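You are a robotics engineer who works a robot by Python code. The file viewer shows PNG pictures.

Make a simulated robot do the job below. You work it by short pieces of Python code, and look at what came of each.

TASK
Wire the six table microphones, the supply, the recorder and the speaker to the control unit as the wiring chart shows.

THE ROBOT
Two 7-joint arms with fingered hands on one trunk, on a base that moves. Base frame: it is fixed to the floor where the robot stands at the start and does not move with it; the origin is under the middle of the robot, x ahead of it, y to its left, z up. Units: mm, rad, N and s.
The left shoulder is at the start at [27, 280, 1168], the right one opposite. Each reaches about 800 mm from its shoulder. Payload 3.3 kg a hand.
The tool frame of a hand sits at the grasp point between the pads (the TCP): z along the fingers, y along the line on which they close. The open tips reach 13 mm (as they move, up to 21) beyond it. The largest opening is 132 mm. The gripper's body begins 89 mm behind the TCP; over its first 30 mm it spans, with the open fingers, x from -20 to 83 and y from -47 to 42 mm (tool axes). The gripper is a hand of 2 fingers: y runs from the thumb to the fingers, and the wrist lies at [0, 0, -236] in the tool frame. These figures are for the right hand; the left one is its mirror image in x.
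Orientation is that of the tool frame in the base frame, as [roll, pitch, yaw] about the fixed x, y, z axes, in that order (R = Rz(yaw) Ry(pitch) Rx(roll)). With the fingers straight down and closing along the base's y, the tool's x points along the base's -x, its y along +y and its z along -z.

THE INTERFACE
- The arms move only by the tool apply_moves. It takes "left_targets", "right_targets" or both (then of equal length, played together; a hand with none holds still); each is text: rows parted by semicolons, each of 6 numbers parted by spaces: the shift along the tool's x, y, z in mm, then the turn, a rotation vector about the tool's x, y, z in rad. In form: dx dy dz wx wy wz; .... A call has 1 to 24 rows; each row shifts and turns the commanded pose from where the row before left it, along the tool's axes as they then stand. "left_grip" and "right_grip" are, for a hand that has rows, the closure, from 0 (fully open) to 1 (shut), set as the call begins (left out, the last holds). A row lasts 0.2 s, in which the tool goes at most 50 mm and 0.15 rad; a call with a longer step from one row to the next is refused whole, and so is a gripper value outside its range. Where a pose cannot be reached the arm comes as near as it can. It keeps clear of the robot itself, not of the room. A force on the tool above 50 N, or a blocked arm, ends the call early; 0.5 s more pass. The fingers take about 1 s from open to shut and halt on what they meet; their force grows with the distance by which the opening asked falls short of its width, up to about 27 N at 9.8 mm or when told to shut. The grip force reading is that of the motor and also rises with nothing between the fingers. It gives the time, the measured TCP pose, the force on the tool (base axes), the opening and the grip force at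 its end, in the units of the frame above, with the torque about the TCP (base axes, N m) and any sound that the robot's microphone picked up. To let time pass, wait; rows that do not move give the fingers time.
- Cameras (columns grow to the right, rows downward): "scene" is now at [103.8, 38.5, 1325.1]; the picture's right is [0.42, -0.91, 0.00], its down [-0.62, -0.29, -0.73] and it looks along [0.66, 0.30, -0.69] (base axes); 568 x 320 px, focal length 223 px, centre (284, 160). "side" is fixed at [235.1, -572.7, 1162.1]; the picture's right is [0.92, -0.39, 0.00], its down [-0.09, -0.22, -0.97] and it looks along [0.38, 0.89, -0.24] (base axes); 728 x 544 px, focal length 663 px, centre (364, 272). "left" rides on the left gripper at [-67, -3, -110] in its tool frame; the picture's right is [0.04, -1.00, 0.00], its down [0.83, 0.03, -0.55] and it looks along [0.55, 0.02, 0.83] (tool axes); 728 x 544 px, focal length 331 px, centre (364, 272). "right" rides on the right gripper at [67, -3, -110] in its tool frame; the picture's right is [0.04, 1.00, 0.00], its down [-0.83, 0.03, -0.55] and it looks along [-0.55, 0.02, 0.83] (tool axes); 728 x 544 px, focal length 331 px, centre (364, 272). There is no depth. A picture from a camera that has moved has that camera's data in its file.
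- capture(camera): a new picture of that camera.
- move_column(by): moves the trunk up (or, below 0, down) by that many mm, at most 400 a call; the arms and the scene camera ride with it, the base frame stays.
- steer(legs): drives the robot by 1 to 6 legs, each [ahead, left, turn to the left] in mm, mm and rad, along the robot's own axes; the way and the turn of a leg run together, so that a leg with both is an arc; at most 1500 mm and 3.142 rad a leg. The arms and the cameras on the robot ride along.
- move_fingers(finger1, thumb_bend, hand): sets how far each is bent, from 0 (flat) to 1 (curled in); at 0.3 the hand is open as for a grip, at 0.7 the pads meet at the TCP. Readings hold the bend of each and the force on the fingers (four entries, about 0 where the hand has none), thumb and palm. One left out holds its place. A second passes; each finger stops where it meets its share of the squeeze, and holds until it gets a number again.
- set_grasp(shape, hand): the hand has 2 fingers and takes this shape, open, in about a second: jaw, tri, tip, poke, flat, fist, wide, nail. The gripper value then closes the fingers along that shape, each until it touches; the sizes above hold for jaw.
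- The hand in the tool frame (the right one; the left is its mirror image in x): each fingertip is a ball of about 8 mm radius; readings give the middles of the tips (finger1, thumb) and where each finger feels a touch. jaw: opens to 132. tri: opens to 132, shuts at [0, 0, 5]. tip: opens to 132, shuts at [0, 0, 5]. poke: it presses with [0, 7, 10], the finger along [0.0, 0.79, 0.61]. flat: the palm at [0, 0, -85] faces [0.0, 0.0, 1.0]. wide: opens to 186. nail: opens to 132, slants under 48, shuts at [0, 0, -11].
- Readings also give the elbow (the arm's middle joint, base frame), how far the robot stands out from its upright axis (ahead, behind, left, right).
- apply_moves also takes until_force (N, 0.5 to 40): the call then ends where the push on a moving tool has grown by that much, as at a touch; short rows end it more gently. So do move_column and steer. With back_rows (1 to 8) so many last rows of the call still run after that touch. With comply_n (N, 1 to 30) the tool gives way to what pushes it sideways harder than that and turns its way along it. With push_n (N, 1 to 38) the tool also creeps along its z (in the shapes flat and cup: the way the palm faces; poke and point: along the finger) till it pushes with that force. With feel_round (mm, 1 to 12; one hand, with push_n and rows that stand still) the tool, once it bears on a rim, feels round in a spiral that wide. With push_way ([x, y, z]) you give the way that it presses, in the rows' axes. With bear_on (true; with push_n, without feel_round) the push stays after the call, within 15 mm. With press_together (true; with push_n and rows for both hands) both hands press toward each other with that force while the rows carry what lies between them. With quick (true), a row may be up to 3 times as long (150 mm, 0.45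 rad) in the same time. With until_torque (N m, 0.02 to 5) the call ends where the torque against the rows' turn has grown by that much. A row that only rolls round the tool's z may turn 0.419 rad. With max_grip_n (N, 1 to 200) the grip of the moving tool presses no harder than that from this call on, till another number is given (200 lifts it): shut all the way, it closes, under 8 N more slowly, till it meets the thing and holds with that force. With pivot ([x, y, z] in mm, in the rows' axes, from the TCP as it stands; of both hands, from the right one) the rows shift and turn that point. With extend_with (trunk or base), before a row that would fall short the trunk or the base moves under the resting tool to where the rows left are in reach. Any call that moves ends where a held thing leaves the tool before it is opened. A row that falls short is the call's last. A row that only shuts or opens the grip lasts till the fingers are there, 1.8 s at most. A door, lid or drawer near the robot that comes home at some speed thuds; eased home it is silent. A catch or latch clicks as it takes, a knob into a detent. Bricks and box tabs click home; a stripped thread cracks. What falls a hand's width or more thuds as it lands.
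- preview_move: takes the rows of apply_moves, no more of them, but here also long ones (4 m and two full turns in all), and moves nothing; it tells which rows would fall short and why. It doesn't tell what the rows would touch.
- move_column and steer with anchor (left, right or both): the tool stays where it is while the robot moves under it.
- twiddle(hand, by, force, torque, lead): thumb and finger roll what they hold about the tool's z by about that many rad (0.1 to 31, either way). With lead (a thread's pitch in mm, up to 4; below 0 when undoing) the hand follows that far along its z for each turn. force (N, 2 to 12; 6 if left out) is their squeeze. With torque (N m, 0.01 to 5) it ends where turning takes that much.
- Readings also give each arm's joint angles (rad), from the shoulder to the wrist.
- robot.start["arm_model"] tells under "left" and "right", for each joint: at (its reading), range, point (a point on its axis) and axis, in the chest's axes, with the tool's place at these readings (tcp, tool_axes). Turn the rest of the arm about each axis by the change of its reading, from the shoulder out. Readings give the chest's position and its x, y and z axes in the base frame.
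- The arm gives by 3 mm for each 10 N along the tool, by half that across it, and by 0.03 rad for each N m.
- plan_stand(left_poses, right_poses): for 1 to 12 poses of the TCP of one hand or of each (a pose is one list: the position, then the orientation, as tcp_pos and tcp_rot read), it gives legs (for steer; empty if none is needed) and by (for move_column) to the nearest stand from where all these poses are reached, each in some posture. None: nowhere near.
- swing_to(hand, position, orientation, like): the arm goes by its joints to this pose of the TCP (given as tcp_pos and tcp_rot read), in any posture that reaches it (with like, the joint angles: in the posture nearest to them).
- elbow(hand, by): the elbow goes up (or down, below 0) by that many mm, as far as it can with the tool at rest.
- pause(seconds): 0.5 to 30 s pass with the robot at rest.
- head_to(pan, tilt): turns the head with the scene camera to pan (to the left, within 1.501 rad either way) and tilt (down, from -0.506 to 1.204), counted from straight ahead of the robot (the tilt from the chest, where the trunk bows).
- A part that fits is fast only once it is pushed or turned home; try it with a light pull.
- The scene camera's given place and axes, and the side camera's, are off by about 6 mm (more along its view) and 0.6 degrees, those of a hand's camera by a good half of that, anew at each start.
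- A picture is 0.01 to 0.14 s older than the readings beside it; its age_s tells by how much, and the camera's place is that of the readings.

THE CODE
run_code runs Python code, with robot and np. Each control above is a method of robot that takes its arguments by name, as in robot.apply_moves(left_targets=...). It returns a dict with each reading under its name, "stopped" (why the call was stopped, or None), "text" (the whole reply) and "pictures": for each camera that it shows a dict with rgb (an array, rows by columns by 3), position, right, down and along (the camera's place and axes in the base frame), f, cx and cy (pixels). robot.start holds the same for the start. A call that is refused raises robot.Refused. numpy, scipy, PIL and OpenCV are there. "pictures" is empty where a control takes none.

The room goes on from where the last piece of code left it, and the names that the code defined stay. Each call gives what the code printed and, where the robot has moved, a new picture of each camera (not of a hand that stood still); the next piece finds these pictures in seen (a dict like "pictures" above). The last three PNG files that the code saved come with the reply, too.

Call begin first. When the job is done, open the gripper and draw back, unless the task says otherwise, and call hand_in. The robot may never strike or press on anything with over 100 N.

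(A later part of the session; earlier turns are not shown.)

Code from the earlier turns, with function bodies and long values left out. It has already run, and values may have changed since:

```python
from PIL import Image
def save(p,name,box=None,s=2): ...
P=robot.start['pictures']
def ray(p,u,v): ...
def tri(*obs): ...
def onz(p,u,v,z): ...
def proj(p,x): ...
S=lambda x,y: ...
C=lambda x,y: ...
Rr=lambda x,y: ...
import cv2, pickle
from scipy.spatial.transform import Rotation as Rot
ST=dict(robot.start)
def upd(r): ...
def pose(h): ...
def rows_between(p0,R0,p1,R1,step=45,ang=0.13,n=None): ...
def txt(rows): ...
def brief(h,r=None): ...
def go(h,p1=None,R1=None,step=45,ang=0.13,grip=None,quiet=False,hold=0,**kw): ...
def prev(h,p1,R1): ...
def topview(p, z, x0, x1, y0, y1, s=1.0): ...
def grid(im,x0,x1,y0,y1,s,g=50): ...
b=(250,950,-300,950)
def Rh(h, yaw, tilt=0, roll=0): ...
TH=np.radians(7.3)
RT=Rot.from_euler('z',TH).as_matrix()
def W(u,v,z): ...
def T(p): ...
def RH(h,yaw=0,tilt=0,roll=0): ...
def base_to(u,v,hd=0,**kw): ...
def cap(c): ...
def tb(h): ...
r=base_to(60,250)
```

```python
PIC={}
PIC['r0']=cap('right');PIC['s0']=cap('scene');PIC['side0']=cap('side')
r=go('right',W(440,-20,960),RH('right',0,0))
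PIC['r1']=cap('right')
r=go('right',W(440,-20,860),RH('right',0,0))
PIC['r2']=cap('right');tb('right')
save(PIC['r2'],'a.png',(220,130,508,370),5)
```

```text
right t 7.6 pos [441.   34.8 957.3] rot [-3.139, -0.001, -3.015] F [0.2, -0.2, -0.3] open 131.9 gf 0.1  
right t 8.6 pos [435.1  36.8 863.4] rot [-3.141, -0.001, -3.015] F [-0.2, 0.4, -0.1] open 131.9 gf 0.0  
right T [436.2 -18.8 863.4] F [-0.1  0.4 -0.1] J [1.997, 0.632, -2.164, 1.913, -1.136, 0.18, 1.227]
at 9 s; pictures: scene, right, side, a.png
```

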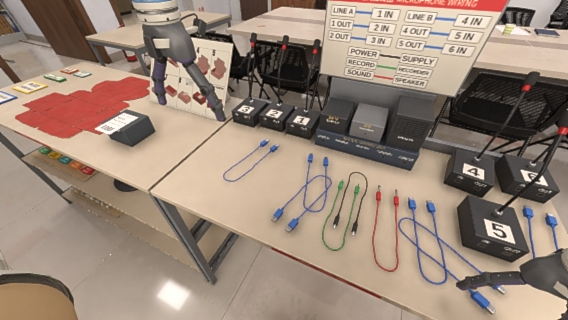

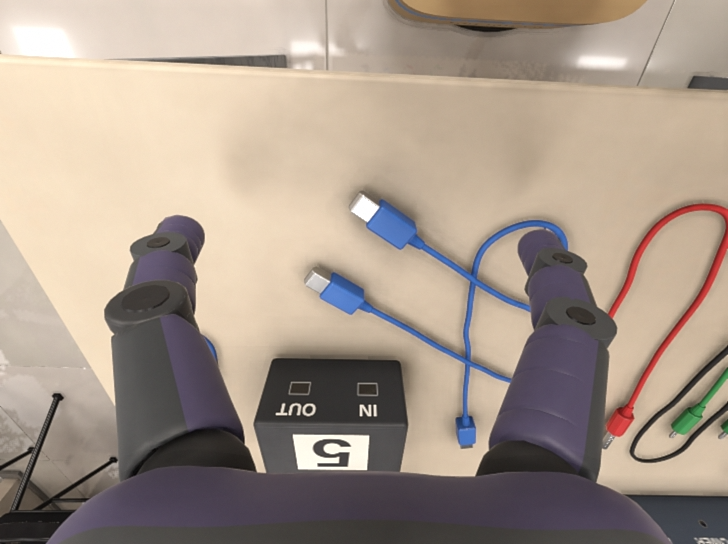

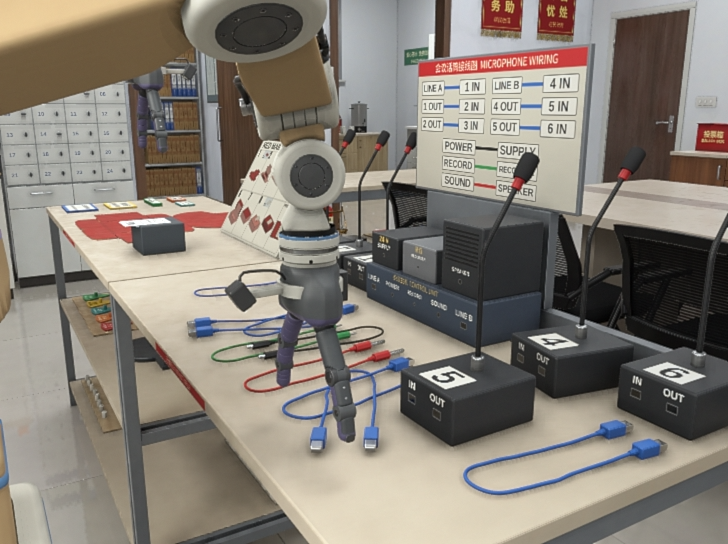

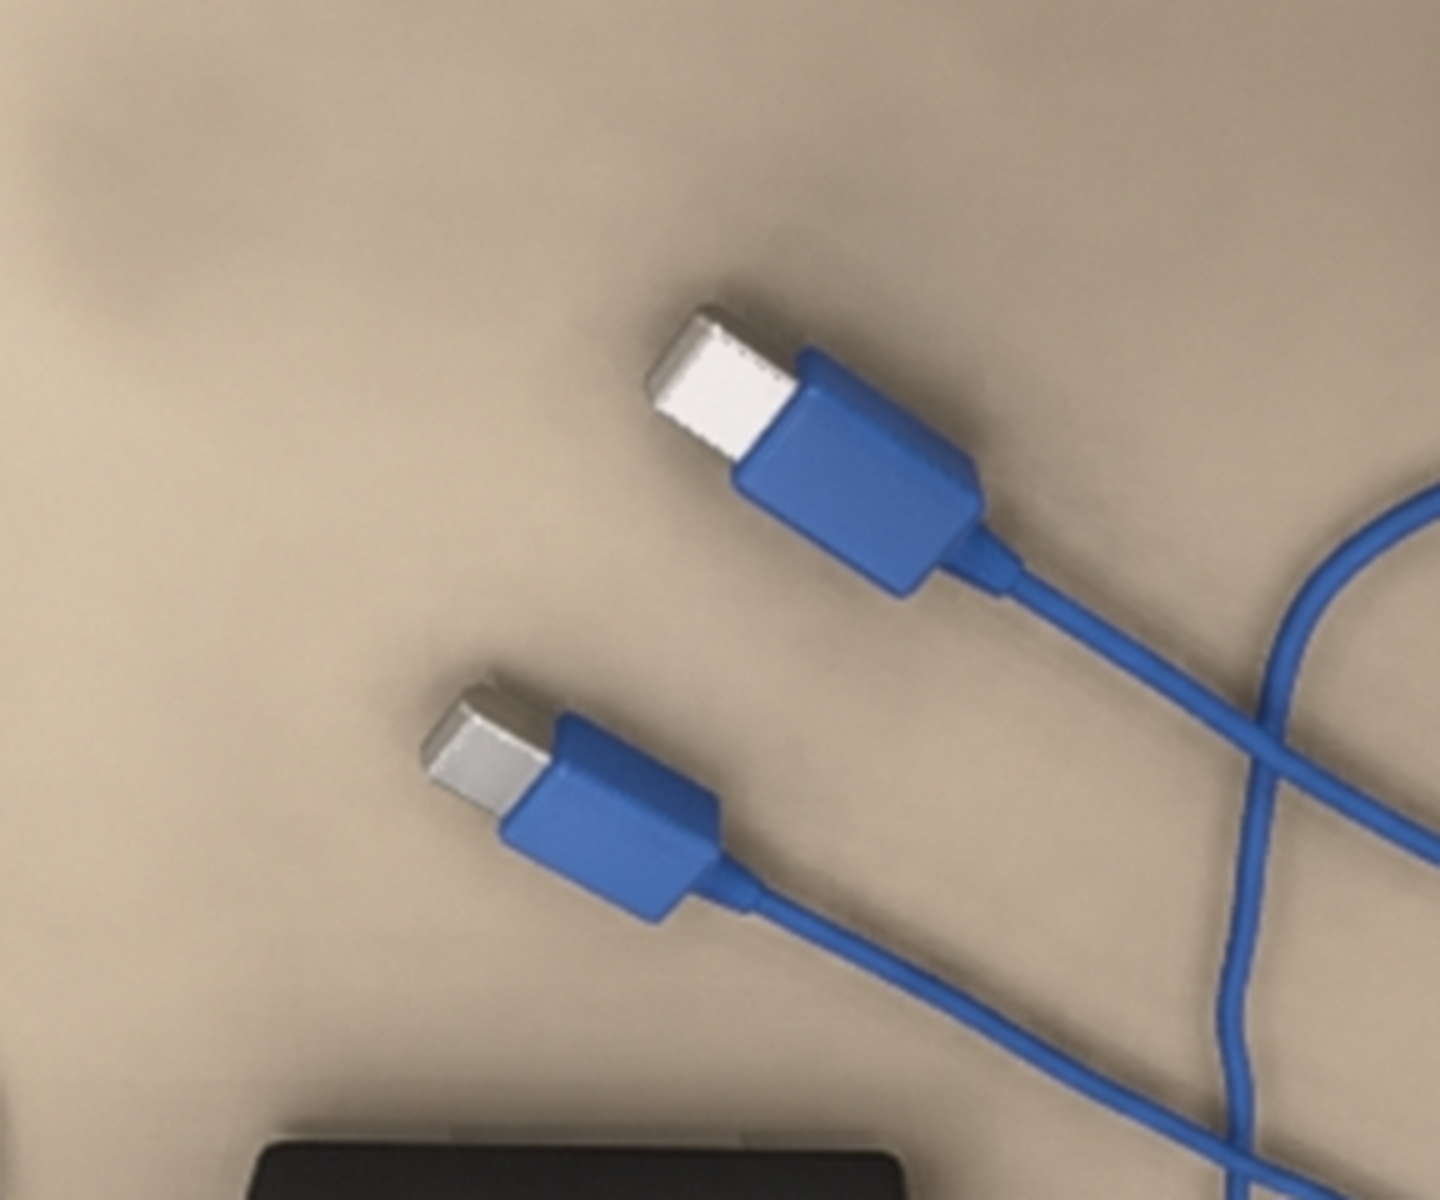

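```python
CAL={'right':[PIC['r1'],PIC['r2']],'left':[]}
for (u,v,z,yw,tl,ro) in [(490,-40,880,0,30,0),(470,-110,890,45,25,0),(460,-120,900,80,15,0),(470,-20,900,20,10,15),(470,60,900,-45,25,0),(480,60,920,-80,10,0),(480,-20,900,-20,15,-15),(490,-45,850,0,35,0)]:
    t=prev('right',W(u,v,z),RH('right',yw,tl,ro))
    if not t.startswith('every'):
        print('skip',(u,v,z,yw,tl),t[:200]);continue
    go('right',W(u,v,z),RH('right',yw,tl,ro),hold=2)
    CAL['right'].append(cap('right'))
def sheet(ps,name,cols=3,s=.7):
    ims=[cv2.resize(np.asarray(p['rgb']).astype('uint8'),None,fx=s,fy=s,interpolation=cv2.INTER_AREA) for p in ps]
    while len(ims)%cols: ims.append(np.zeros_like(ims[0]))
    Image.fromarray(np.vstack([np.hstack(ims[i:i+cols]) for i in range(0,len(ims),cols)])).save(name)
sheet(CAL['right'][2:],'a.png')
save(CAL['right'][-1],'b.png',(264,180,464,330),7)
```

```text
right t 10.8 pos [493.5  24.6 879.4] rot [3.133, 0.526, -3.012] F [0.1, 0.0, -0.5] open 131.9 gf 0.1  
right t 12.7 pos [479.5 -50.4 889.4] rot [3.14, 0.438, -2.231] F [-0.5, 0.3, 0.0] open 131.9 gf 0.1  
right t 14.3 pos [472.8 -60.7 899.6] rot [3.141, 0.256, -1.617] F [-0.1, 0.7, -0.2] open 131.9 gf 0.0  
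right t 16.5 pos [469.   40.4 900.6] rot [2.879, 0.17, -2.717] F [0.8, -0.5, -0.2] open 131.9 gf 0.1  
right t 20.0 pos [455.8 118.5 899.2] rot [-3.138, 0.433, 2.49] F [0.1, 0.4, 0.5] open 131.9 gf 0.0  
right t 22.0 pos [470.4 123.  921.5] rot [3.138, 0.171, 1.873] F [-0.7, -0.4, 0.5] open 131.9 gf 0.0  
right t 24.4 pos [479.1  39.7 898.8] rot [-2.873, 0.252, 2.99] F [-0.8, 0.1, 0.6] open 131.9 gf 0.1  
right t 26.5 pos [490.9  18.6 852.1] rot [3.14, 0.611, -3.017] F [-0.1, -0.5, 0.6] open 131.9 gf 0.0
at 27 s; pictures: scene, right, side, a.png, b.png
```

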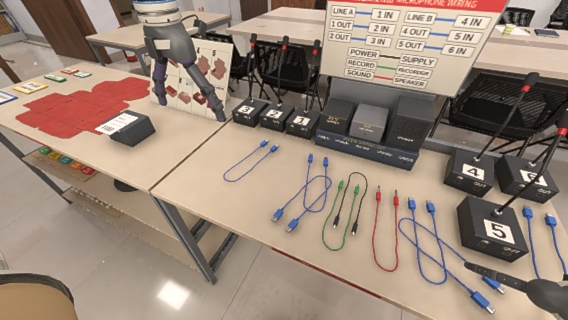

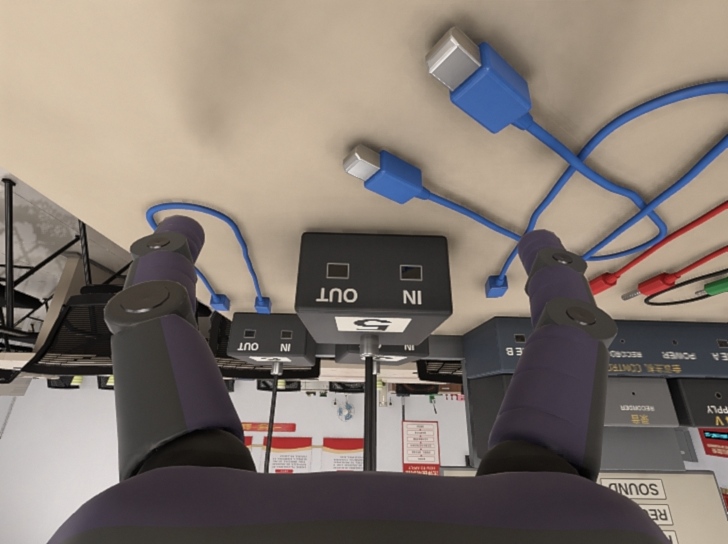

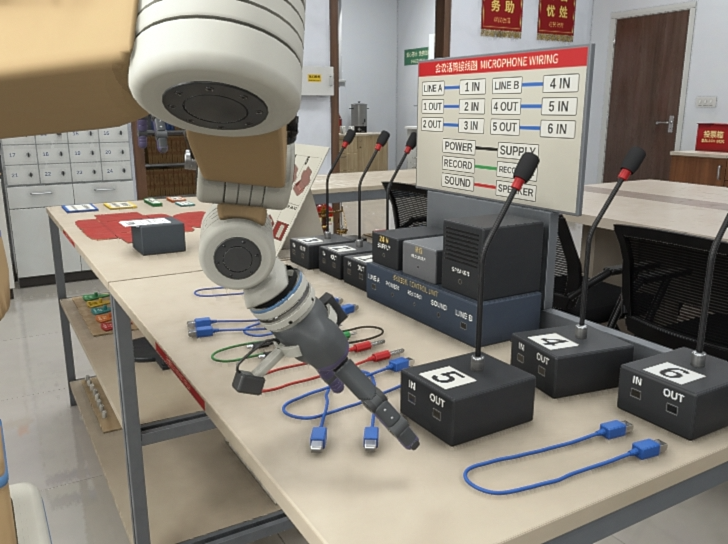

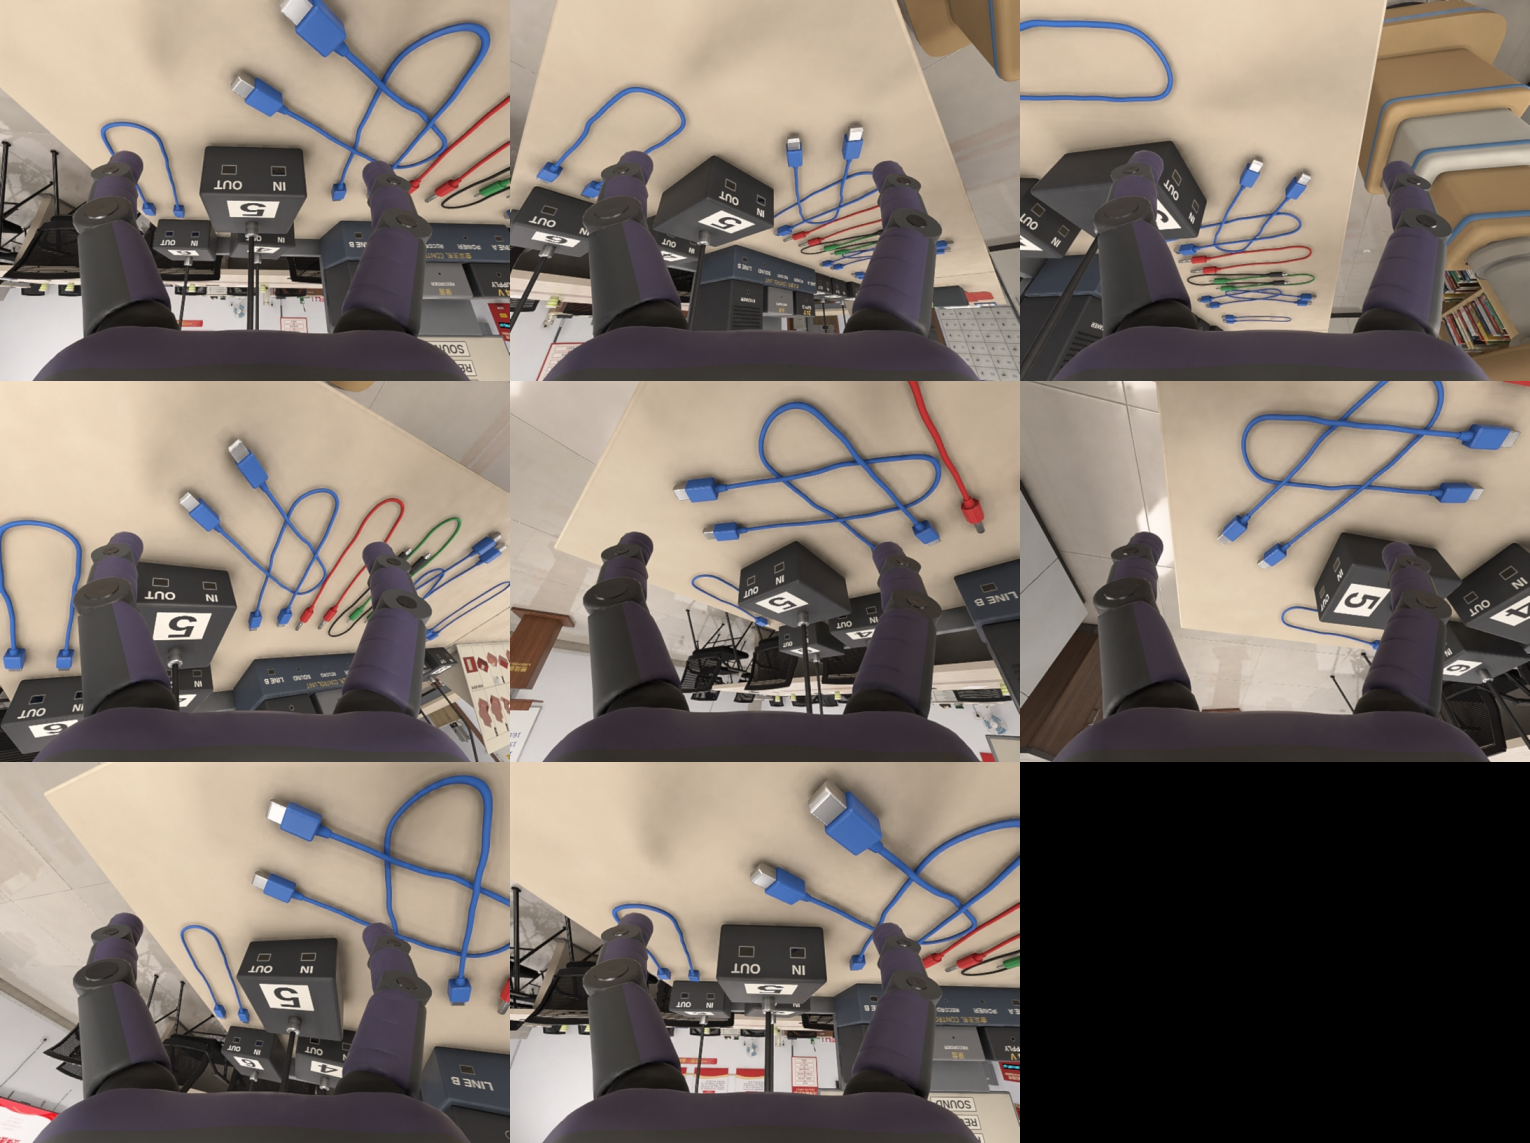

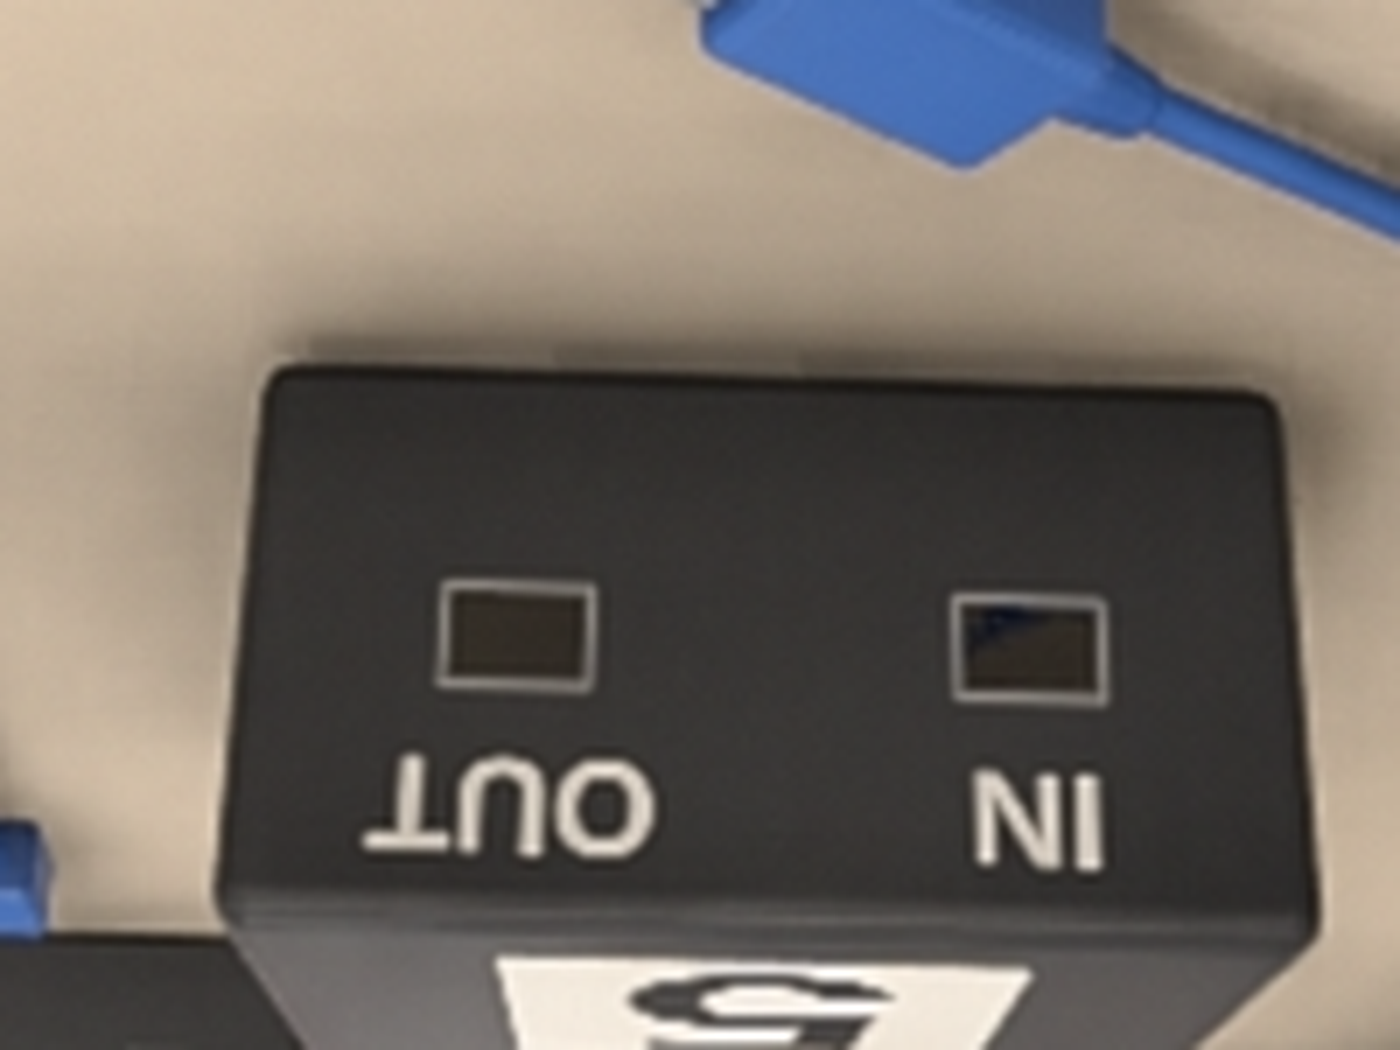

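```python
from scipy.optimize import least_squares
def projN(p,X):
    r=np.asarray(X,float)-p['position'];a=r@p['along']
    return np.stack([p['cx']+p['f']*(r@p['right'])/a,p['cy']+p['f']*(r@p['down'])/a],-1),a
def patch(p,c,ex,ey,w,h,s):
    # ortho patch centred at c; ex = picture right, ey = picture down (world vectors)
    xs=(np.arange(int(w*s))+.5)/s-w/2;ys=(np.arange(int(h*s))+.5)/s-h/2
    X=np.array(c)+xs[None,:,None]*ex+ys[:,None,None]*ey
    uv,a=projN(p,X);uv[a<=0]=-50
    return cv2.remap(np.asarray(p['rgb']).astype('uint8'),(uv[...,0]-.5).astype('f4'),(uv[...,1]-.5).astype('f4'),cv2.INTER_CUBIC)
EU,EV,EZ=RT[:,0],RT[:,1],RT[:,2]
CORR={'right':np.zeros(6),'left':np.zeros(6)}
def fix(p,h,c=None):
    c=CORR[h] if c is None else c
    q=dict(p);raw=p.get('raw') or {k:np.array(p[k],float) for k in('position','right','down','along')}
    M=np.stack([raw['right'],raw['down'],raw['along']],1)
    U,_,Vt=np.linalg.svd(M);M=U@Vt
    M2=M@Rot.from_rotvec(c[3:]).as_matrix()
    q.update(raw=raw,position=raw['position']+M@c[:3],right=M2[:,0],down=M2[:,1],along=M2[:,2])
    return q
L=CAL['right']
print(tri((L[-1],264+517/7,180+635/7),(L[1],300,388)),tri((L[-1],264+1030/7,180+648/7),(L[1],367,389)))
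rowsim=[]
for (c,ex,ey,w,h) in [(W(596,-37,860),-EV,-EU,70,70),(W(562,-37,836),-EV,-EZ,90,50),(W(782,162,840),-EV,-EZ,70,50),(W(797,-160,838),-EV,-EZ,90,50)]:
    rowsim.append(np.hstack([cv2.resize(patch(p,c,ex,ey,w,h,2),(150,int(150*h/w))) for p in L]))
Image.fromarray(np.vstack(rowsim)).save('a.png')
```

```text
(array([569.7,  12.9, 824.7]), [0.1, 0.1]) (array([563.8,  59.3, 824.2]), [0.3, 0.3])
at 27 s; pictures: a.png
```

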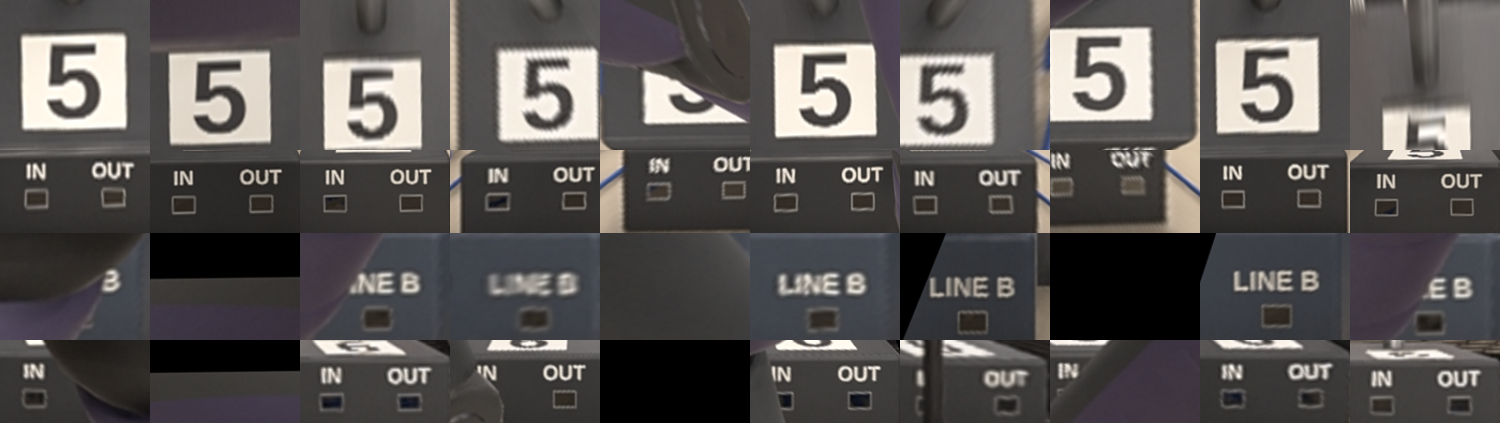

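```python
def gray(im): return cv2.cvtColor(im,cv2.COLOR_RGB2GRAY).astype('f4')
def match(p,tpl,c,ex,ey,w,h,s,m):
    big=gray(patch(p,c,ex,ey,w+2*m,h+2*m,s))
    res=cv2.matchTemplate(big,tpl,cv2.TM_CCOEFF_NORMED)
    _,sc,_,(x,y)=cv2.minMaxLoc(res)
    if not(0<x<res.shape[1]-1 and 0<y<res.shape[0]-1): return None,0
    dx=.5*(res[y,x-1]-res[y,x+1])/(res[y,x-1]-2*res[y,x]+res[y,x+1]);dy=.5*(res[y-1,x]-res[y+1,x])/(res[y-1,x]-2*res[y,x]+res[y+1,x])
    return np.array(c)+((x+dx)/s-m)*ex+((y+dy)/s-m)*ey,sc
def calib(h,L,feats,iters=3,thr=.75):
    pts=[np.array(f[0],float) for f in feats]
    for it in range(iters):
        Lf=[fix(p,h) for p in L];obs=[]
        for j,(c0,ex,ey,w,hh,ref) in enumerate(feats):
            tpl=gray(patch(Lf[ref],pts[j],ex,ey,w,hh,4))
            for i,p in enumerate(Lf):
                X,sc=match(p,tpl,pts[j],ex,ey,w,hh,4,16 if it==0 else 5)
                if sc>thr: obs.append((i,j,proj(p,X)))
        def res(x):
            Lx=[fix(p,h,x[:6]) for p in L]
            return np.concatenate([proj(Lx[i],x[6+3*j:9+3*j])-uv for i,j,uv in obs]+[x[:3]/10,x[3:6]/.02,(x[6:]-np.concatenate(pts))/200])
        s=least_squares(res,np.r_[CORR[h],np.concatenate(pts)],loss='soft_l1',f_scale=.7,x_scale='jac')
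        CORR[h]=s.x[:6];pts=list(s.x[6:].reshape(-1,3))
        e=s.fun[:2*len(obs)].reshape(-1,2)
        print(it,len(obs),'rms',np.sqrt((e**2).mean()).round(2),'corr',CORR[h][:3].round(2),np.degrees(CORR[h][3:]).round(2))
    cov=np.linalg.inv(s.jac.T@s.jac)*(e**2).mean();print('sd',np.sqrt(np.diag(cov))[:6].round(4))
    for j,pt in enumerate(pts): print(j,T(pt).round(1),[i for i,jj,_ in obs if jj==j])
    for i in range(len(L)):
        ee=np.array([e[k] for k,o in enumerate(obs) if o[0]==i])
        if len(ee): print('view',i,ee.mean(0).round(2),ee.std(0).round(2))
    return pts
feats=[(W(590,-35,853),-EV,-EU,56,50,8),(W(566,-13,830),-EV,-EZ,24,32,8),(W(566,-59,830),-EV,-EZ,30,32,8),(W(782,162,835),-EV,-EZ,46,34,8),(W(797,-137,834),-EV,-EZ,24,32,8),(W(797,-183,834),-EV,-EZ,30,32,8)]
for uv in [(473,280),(467,361)]:
    feats.append((onz(L[1],*uv,803),-EV,-EU,26,26,1))
pts=calib('right',L,feats)
```

```text
0 65 rms 0.74 corr [-2.56  5.13 -3.58] [-0.08  0.54 -0.2 ]
1 64 rms 0.75 corr [-2.63  5.15 -3.57] [-0.08  0.56 -0.22]
2 64 rms 0.74 corr [-2.63  5.16 -3.54] [-0.08  0.56 -0.22]
sd [0.7995 0.9781 0.5758 0.0025 0.0028 0.0018]
0 [588.6 -32.3 857.8] [0, 1, 2, 3, 5, 6, 7, 8]
1 [570.5 -12.1 829.6] [0, 1, 2, 3, 4, 5, 6, 7, 8, 9]
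2 [571.4 -59.1 829.5] [0, 1, 2, 3, 4, 5, 6, 7, 8, 9]
3 [786.  166.8 836.4] [2, 3, 5, 6, 8]
4 [ 808.3 -135.   834.7] [0, 2, 3, 5, 7, 8, 9]
5 [ 806.5 -183.   833.7] [2, 3, 5, 6, 8, 9]
6 [493.2  52.6 801.1] [0, 1, 2, 3, 4, 5, 6, 7, 8, 9]
7 [568.8  66.1 801.6] [0, 1, 2, 3, 4, 5, 6, 7]
view 0 [ 0.76 -0.26] [0.11 0.28]
view 1 [-0.48  0.05] [0.17 0.2 ]
view 2 [-0.03  0.1 ] [0.29 0.22]
view 3 [-0.29 -0.02] [0.39 0.67]
view 4 [-0.04 -1.17] [0.44 0.52]
view 5 [-0.1   0.64] [0.18 0.69]
view 6 [0.48 0.98] [0.8  0.96]
view 7 [-0.5  -0.11] [0.36 0.19]
view 8 [ 0.26 -1.03] [0.41 0.34]
view 9 [0.7  0.86] [0.99 0.4 ]
at 27 s; pictures: none, as the robot has not moved
```

```python
def getobs(h,L,feats,pts,thr=.8):
    Lf=[fix(p,h) for p in L];obs=[]
    for j,(c0,ex,ey,w,hh,ref) in enumerate(feats):
        tpl=gray(patch(Lf[ref],pts[j],ex,ey,w,hh,4))
        for i,p in enumerate(Lf):
            X,sc=match(p,tpl,pts[j],ex,ey,w,hh,4,5)
            if sc>thr: obs.append((i,j,proj(p,X)))
    return obs
obs=getobs('right',L,feats,pts)
n=len(pts)
def run(usek,usepose):
    def res(x):
        out=[]
        Lx=[fix(p,'right',x[:6]+(x[8+3*n+6*i:14+3*n+6*i] if usepose else 0)) for i,p in enumerate(L)]
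        for i,j,uv in obs:
            q=(proj(Lx[i],x[8+3*j:11+3*j])-[364,272])/331.1
            if usek: q=q*(1+x[6]+x[7]*(q@q))
            out.append((q*331.1+[364,272]-uv)/.3)
        out+=[x[:3]/4,x[3:6]/.007,x[6:8]]
        if usepose: out+=[(x[8+3*n:].reshape(-1,6)/np.array([.4,.4,.4,.002,.002,.002])).ravel()]
        return np.concatenate(out)
    s=least_squares(res,np.r_[CORR['right'],0,0,np.concatenate(pts),np.zeros(6*len(L) if usepose else 0)],x_scale='jac',loss='soft_l1',f_scale=2)
    e=s.fun[:2*len(obs)]*.3
    print(usek,usepose,'rms',e.std().round(2),s.x[:3].round(2),np.degrees(s.x[3:6]).round(2),s.x[6:8].round(4))
    print([T(q).round(1).tolist() for q in s.x[8:8+3*n].reshape(-1,3)])
    return s
s1=run(1,0);s2=run(0,1);s3=run(1,1)
print(s3.x[8+3*n:].reshape(-1,6).round(4))
```

```text
1 0 rms 0.73 [-2.76  4.71 -5.55] [-0.14  0.58 -0.21] [0.0088 0.0009]
[[587.1, -31.8, 857.6], [570.4, -11.9, 828.3], [571.3, -58.9, 828.3], [785.3, 166.1, 834.9], [806.9, -133.7, 834.1], [805.7, -182.3, 832.3], [493.6, 52.3, 800.7], [568.6, 65.9, 801.4]]
0 1 rms 0.33 [-1.61  6.   -3.03] [-0.21  0.29  0.02] [0. 0.]
[[587.4, -32.1, 859.2], [570.8, -12.2, 830.1], [571.4, -59.0, 830.1], [791.0, 166.5, 835.3], [807.1, -135.7, 835.9], [807.0, -184.5, 834.0], [494.6, 51.8, 802.9], [569.5, 64.8, 803.2]]
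1 1 rms 0.32 [-1.55  5.81 -3.98] [-0.27  0.28  0.03] [ 0.0061 -0.0004]
[[587.2, -32.0, 859.3], [570.6, -12.2, 830.3], [571.2, -58.9, 830.3], [790.0, 165.7, 835.4], [805.6, -135.2, 836.2], [805.9, -183.9, 834.2], [494.6, 51.7, 803.1], [569.3, 64.6, 803.4]]
[[ 3.1000e-01 -4.4470e-01 -2.1840e-01  7.0000e-04  1.8000e-03  4.0000e-04]
 [-8.6000e-02  2.4790e-01  1.0670e-01 -6.0000e-04 -5.0000e-04  5.0000e-04]
 [-1.3790e-01  2.3770e-01  3.0920e-01  6.0000e-04 -7.0000e-04 -2.6000e-03]
 [-4.5600e-02 -5.1400e-02  7.2000e-03 -1.0000e-04 -1.3000e-03  2.0000e-03]
 [-4.2500e-02 -4.0290e-01  2.2060e-01  1.6000e-03 -1.9000e-03  2.1000e-03]
 [-2.2500e-02  3.4970e-01  3.9460e-01 -1.4000e-03 -9.0000e-04  3.0000e-04]
 [-4.4000e-01  9.1400e-02 -7.4860e-01 -3.1000e-03  4.0000e-03 -2.4000e-03]
 [ 5.0460e-01  4.4600e-02  2.7400e-02  1.9000e-03  0.0000e+00  9.0000e-04]
 [ 1.0900e-02 -5.8940e-01  4.1480e-01  1.3000e-03  6.0000e-04 -1.3000e-03]
 [-2.4600e-02  4.6340e-01 -1.0755e+00 -1.8000e-03  4.0000e-04 -2.0000e-04]]
at 27 s; pictures: none, as the robot has not moved
```

```python
CORR['right']=s2.x[:6].copy()
_cap=cap
def cap(c):
    r=robot.capture(camera=c); upd(r); p=r['pictures'][c]
    if c in('left','right'):
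        p['tcp']=pose(c); p['tips']=ST[c+'_fingertips']; p=fix(p,c)
    return p
go('right',W(440,-110,870),RH('right',0,20))
go('right',W(440,-110,835),RH('right',0,20),grip=0.85,hold=5)
print(ST['right_fingertips'],ST['right_opening'])
p=cap('right')
r=go('right',W(440,-110,800),RH('right',0,20),step=3,until_force=3)
print(r['text'])
pp,RR=pose('right')
print('tips',[T(pp+RR@np.array(t)).round(1) for t in ST['right_fingertips']])
sd=cap('side')
go('right',W(440,-110,835),RH('right',0,20))
def mark(p,Xs,name,box=None,s=4,flip=True,circ=None):
    im=np.asarray(p['rgb']).astype('uint8')
    if box is None: box=(0,0,im.shape[1],im.shape[0])
    im=cv2.resize(im[box[1]:box[3],box[0]:box[2]],None,fx=s,fy=s,interpolation=cv2.INTER_CUBIC)
    for X in Xs:
        q=(proj(p,X)-box[:2])*s
        cv2.drawMarker(im,tuple(int(round(a)) for a in q),(255,255,0),cv2.MARKER_CROSS,12,1)
        if circ: cv2.circle(im,tuple(int(round(a)) for a in q),int(circ*p['f']/((X-p['position'])@p['along'])*s),(0,255,0),1)
    if flip: im=im[::-1,::-1]
    if name: Image.fromarray(np.ascontiguousarray(im)).save(name)
    return im
mark(p,[p['tcp'][0]+p['tcp'][1]@np.array(t) for t in p['tips']],'a.png',(244,190,484,400),5,circ=8)
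save(sd,'b.png',(230,280,500,520),4)
```

```text
right t 27.6 pos [450.1 -54.3 868.3] rot [3.139, 0.354, -3.014] F [0.3, -0.3, -0.6] open 131.9 gf 0.1  
right t 29.2 pos [452.4 -55.1 834.4] rot [-3.139, 0.344, -3.012] F [-0.2, -0.1, -0.2] open 40.2 gf 0.1  
[[0.1, 23.1, 6.3], [0.4, -34.1, 5.1]] 40.2
right t 31.8 pos [448.4 -51.5 814.6] rot [-3.139, 0.344, -3.012] F [0.2, 0.3, 0.3] open 19.8 gf 0.0 STOP stopped in row 9 (right hand): the force on the tool changed by as much as was asked; the commanded pose now lies on the row's line, as far along as the tool got
time_s: 31.8
left_tcp_pos: [360.3, 689.1, 1096.8]
left_tcp_rot: [-3.141, -0.003, -3.013]
left_contact_force: [-0.9, 0.9, 0.4]
left_moment: [-0.01, 0.0, -0.01]
left_opening: 131.8
left_gripper_force: 0.1
left_shape: jaw
left_bend: [0.3, 0.3]
left_finger forces: [0.0, 0.1, 0.0, 0.1, 0.0, 0.0]
left_fingertips: [[0.3, 74.2, 4.9], [0.4, -74.9, 5.0]]
left_joint angles: [2.662, 0.555, -2.466, 1.538, -1.459, 0.836, -2.517]
left_elbow: [139.6, 703.9, 1376.6]
right_tcp_pos: [448.4, -51.5, 814.6]
right_tcp_rot: [-3.139, 0.344, -3.012]
right_contact_force: [0.2, 0.3, 0.3]
right_moment: [0.02, -0.01, -0.01]
right_opening: 19.8
right_gripper_force: 0.0
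right_shape: jaw
right_bend: [0.64, 0.64]
right_finger forces: [0.0, 0.0, 0.1, 0.1, 0.0, 0.0]
right_fingertips: [[0.0, 18.2, 5.1], [-0.2, -19.4, 4.9]]
right_joint angles: [1.84, 1.103, -2.161, 2.14, -0.988, -0.398, 0.932]
right_elbow: [267.5, -234.7, 1183.8]
right joints allow a turn about the tool's z of: [2.094, -4.014]
trunk travel left (down, up): [-446.0, 315.0]
robot x, y, heading: [25.3, 266.4, 0.127]
stands out: [479.0, 285.0, 494.0, 602.0]
chest position: [33.6, 268.2, 1164.2]
chest axes: [[0.9911, 0.1273, -0.0378], [-0.1274, 0.9919, 0.0004], [0.0376, 0.0044, 0.9993]]
head pan, tilt: [0.429, 0.754]
stopped in row 9 (right hand): the force on the tool changed by as much as was asked; the commanded pose now lies on the row's line, as far along as the tool got
tips [array([439.9, -89.9, 809.8]), array([ 440.1, -127.5,  810.1])]
right t 32.4 pos [450.  -54.7 835.5] rot [3.138, 0.352, -3.014] F [0.7, 0.6, -1.1] open 19.8 gf 0.1
at 32 s; pictures: scene, right, side, a.png, b.png
```

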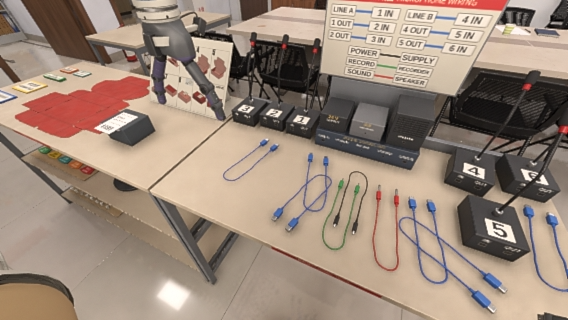

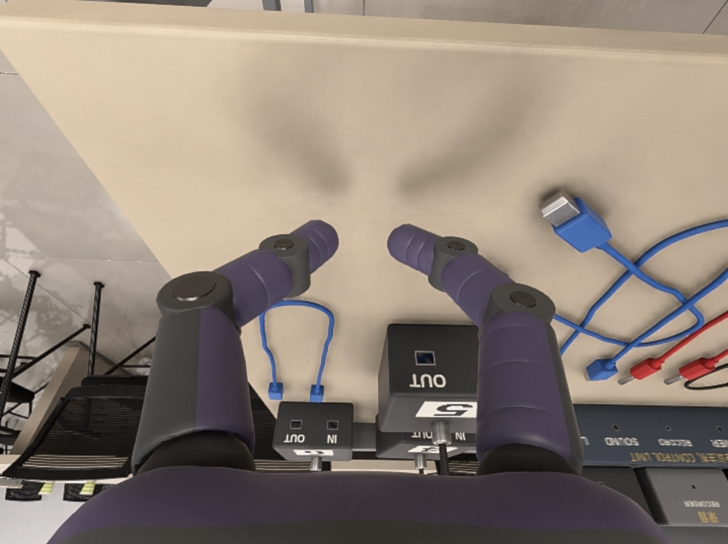

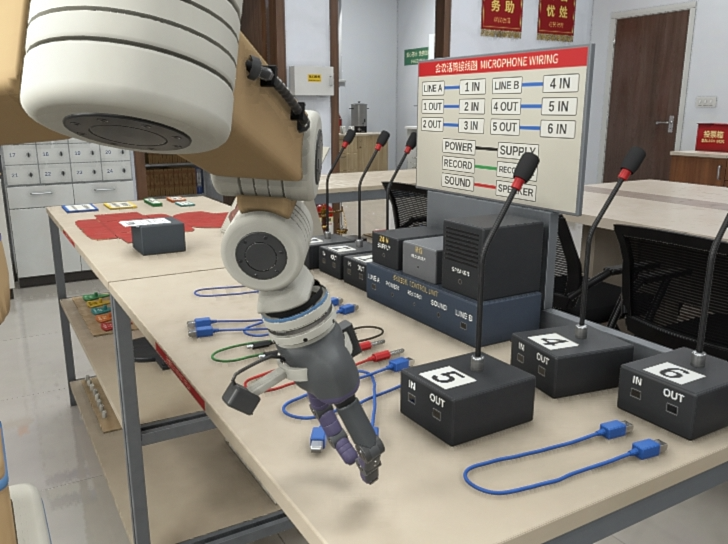

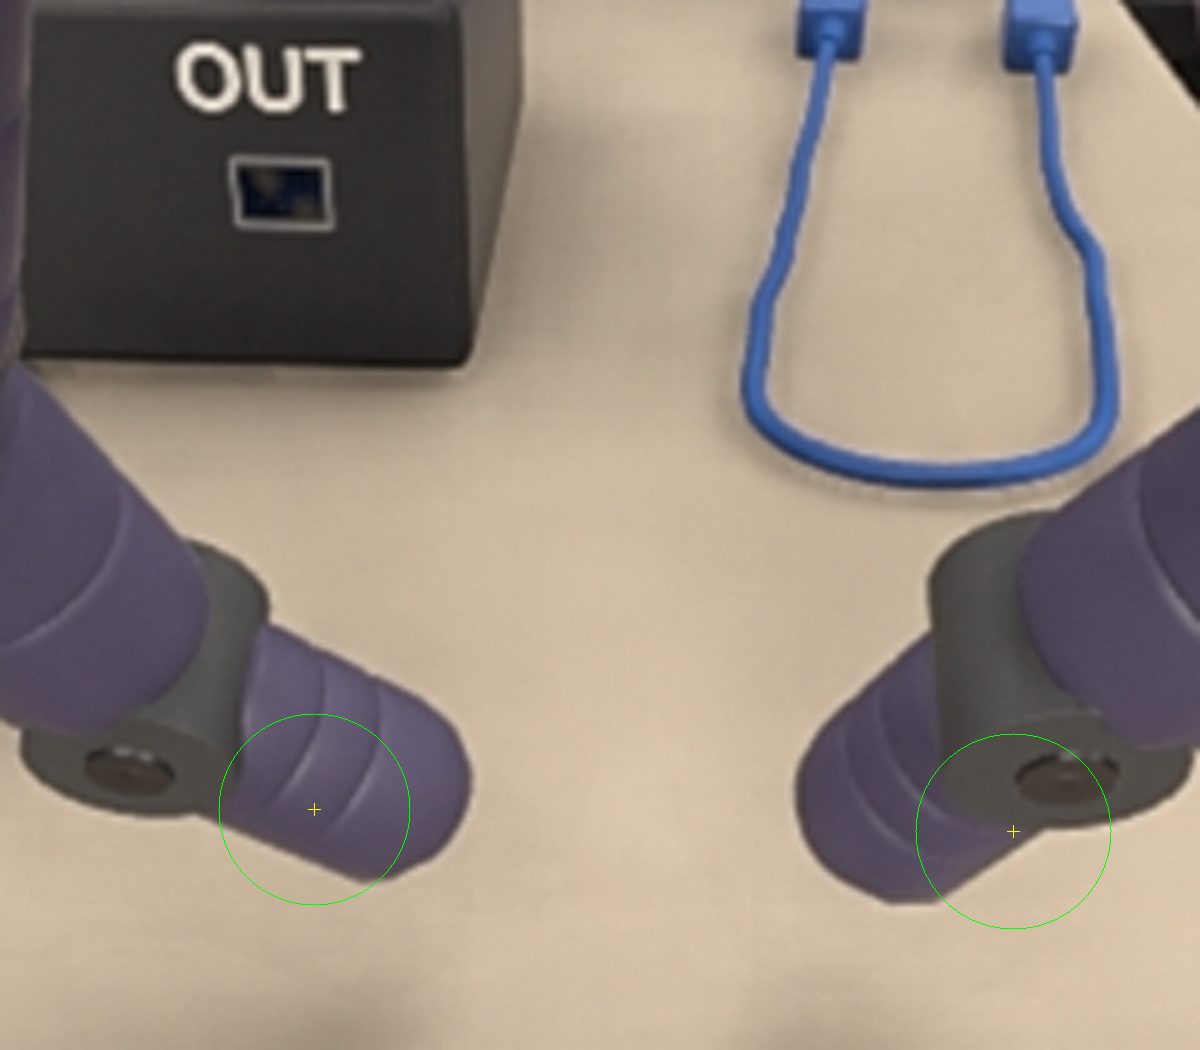

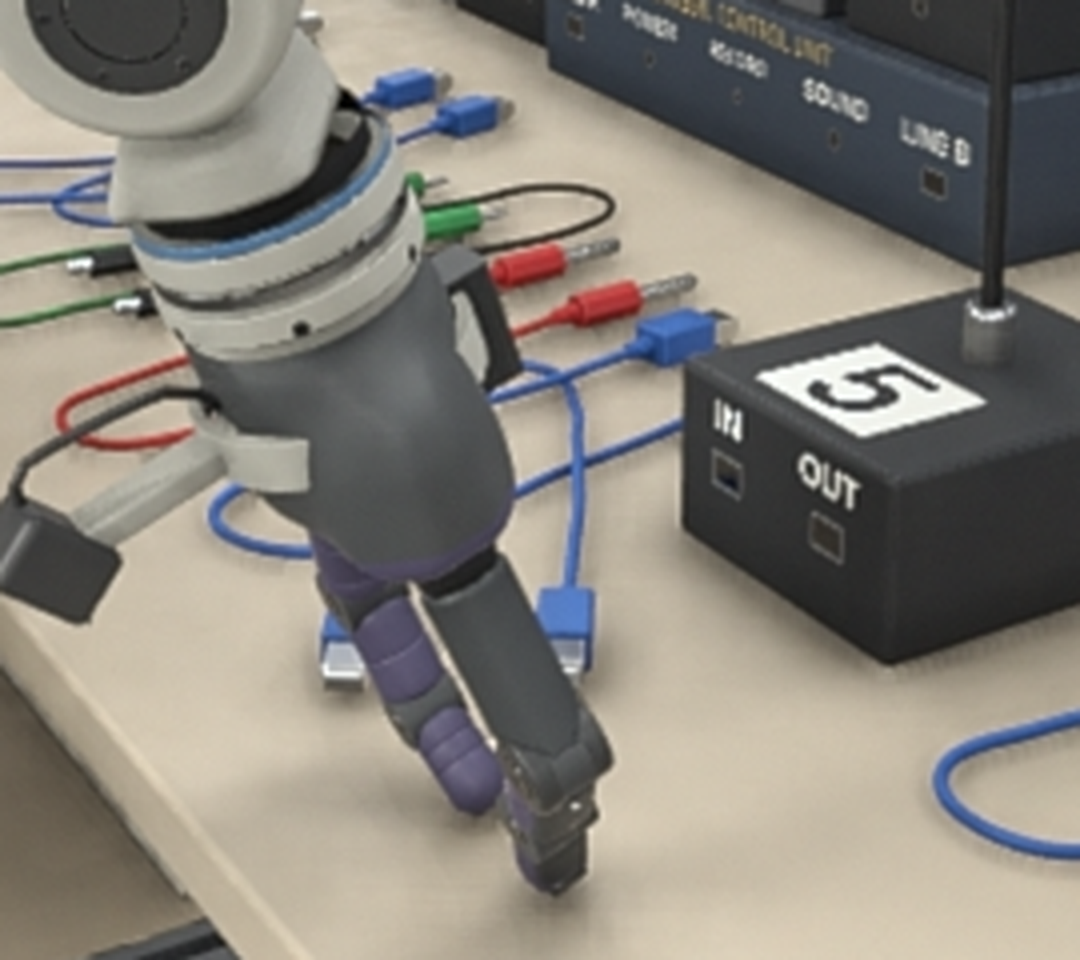

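```python
go('right',W(440,-110,860),RH('right',0,20))
r=robot.capture(camera='right');print(r.keys())
ims=[]
for sh in ['jaw','tip','nail']:
    upd(robot.set_grasp(shape=sh,hand='right'))
    r=upd(robot.apply_moves(right_targets='0 0 0 0 0 0',right_grip=0.88))
    upd(robot.pause(seconds=0.5))
    print(sh,ST['right_fingertips'],ST['right_opening'],ST['right_bend'],ST['time_s'])
    p=cap('right')
    ims.append(mark(p,[p['tcp'][0]+p['tcp'][1]@np.array(t) for t in p['tips']],None,(144,180,584,480),2,circ=8))
ims.append(ims[0]*0)
Image.fromarray(np.vstack([np.hstack(ims[:2]),np.hstack(ims[2:])])).save('a.png')
```

```text
right t 33.0 pos [451.1 -52.2 861.7] rot [-3.132, 0.348, -3.018] F [-0.1, 0.1, 1.1] open 19.8 gf 0.0  
dict_keys(['stopped', 'text', 'taken', 'pictures'])
jaw [[1.0, 16.0, 5.0], [0.7, -15.6, 4.8]] 15.1 [0.65, 0.66] 36.8
tip [[-0.2, 16.0, 5.3], [0.1, -16.2, 5.2]] 15.4 [0.65, 0.65] 40.7
nail [[0.3, 15.0, -11.0], [-0.1, -16.8, -11.6]] 15.7 [0.71, 0.55] 45.0
at 45 s; pictures: scene, right, side, a.png
```

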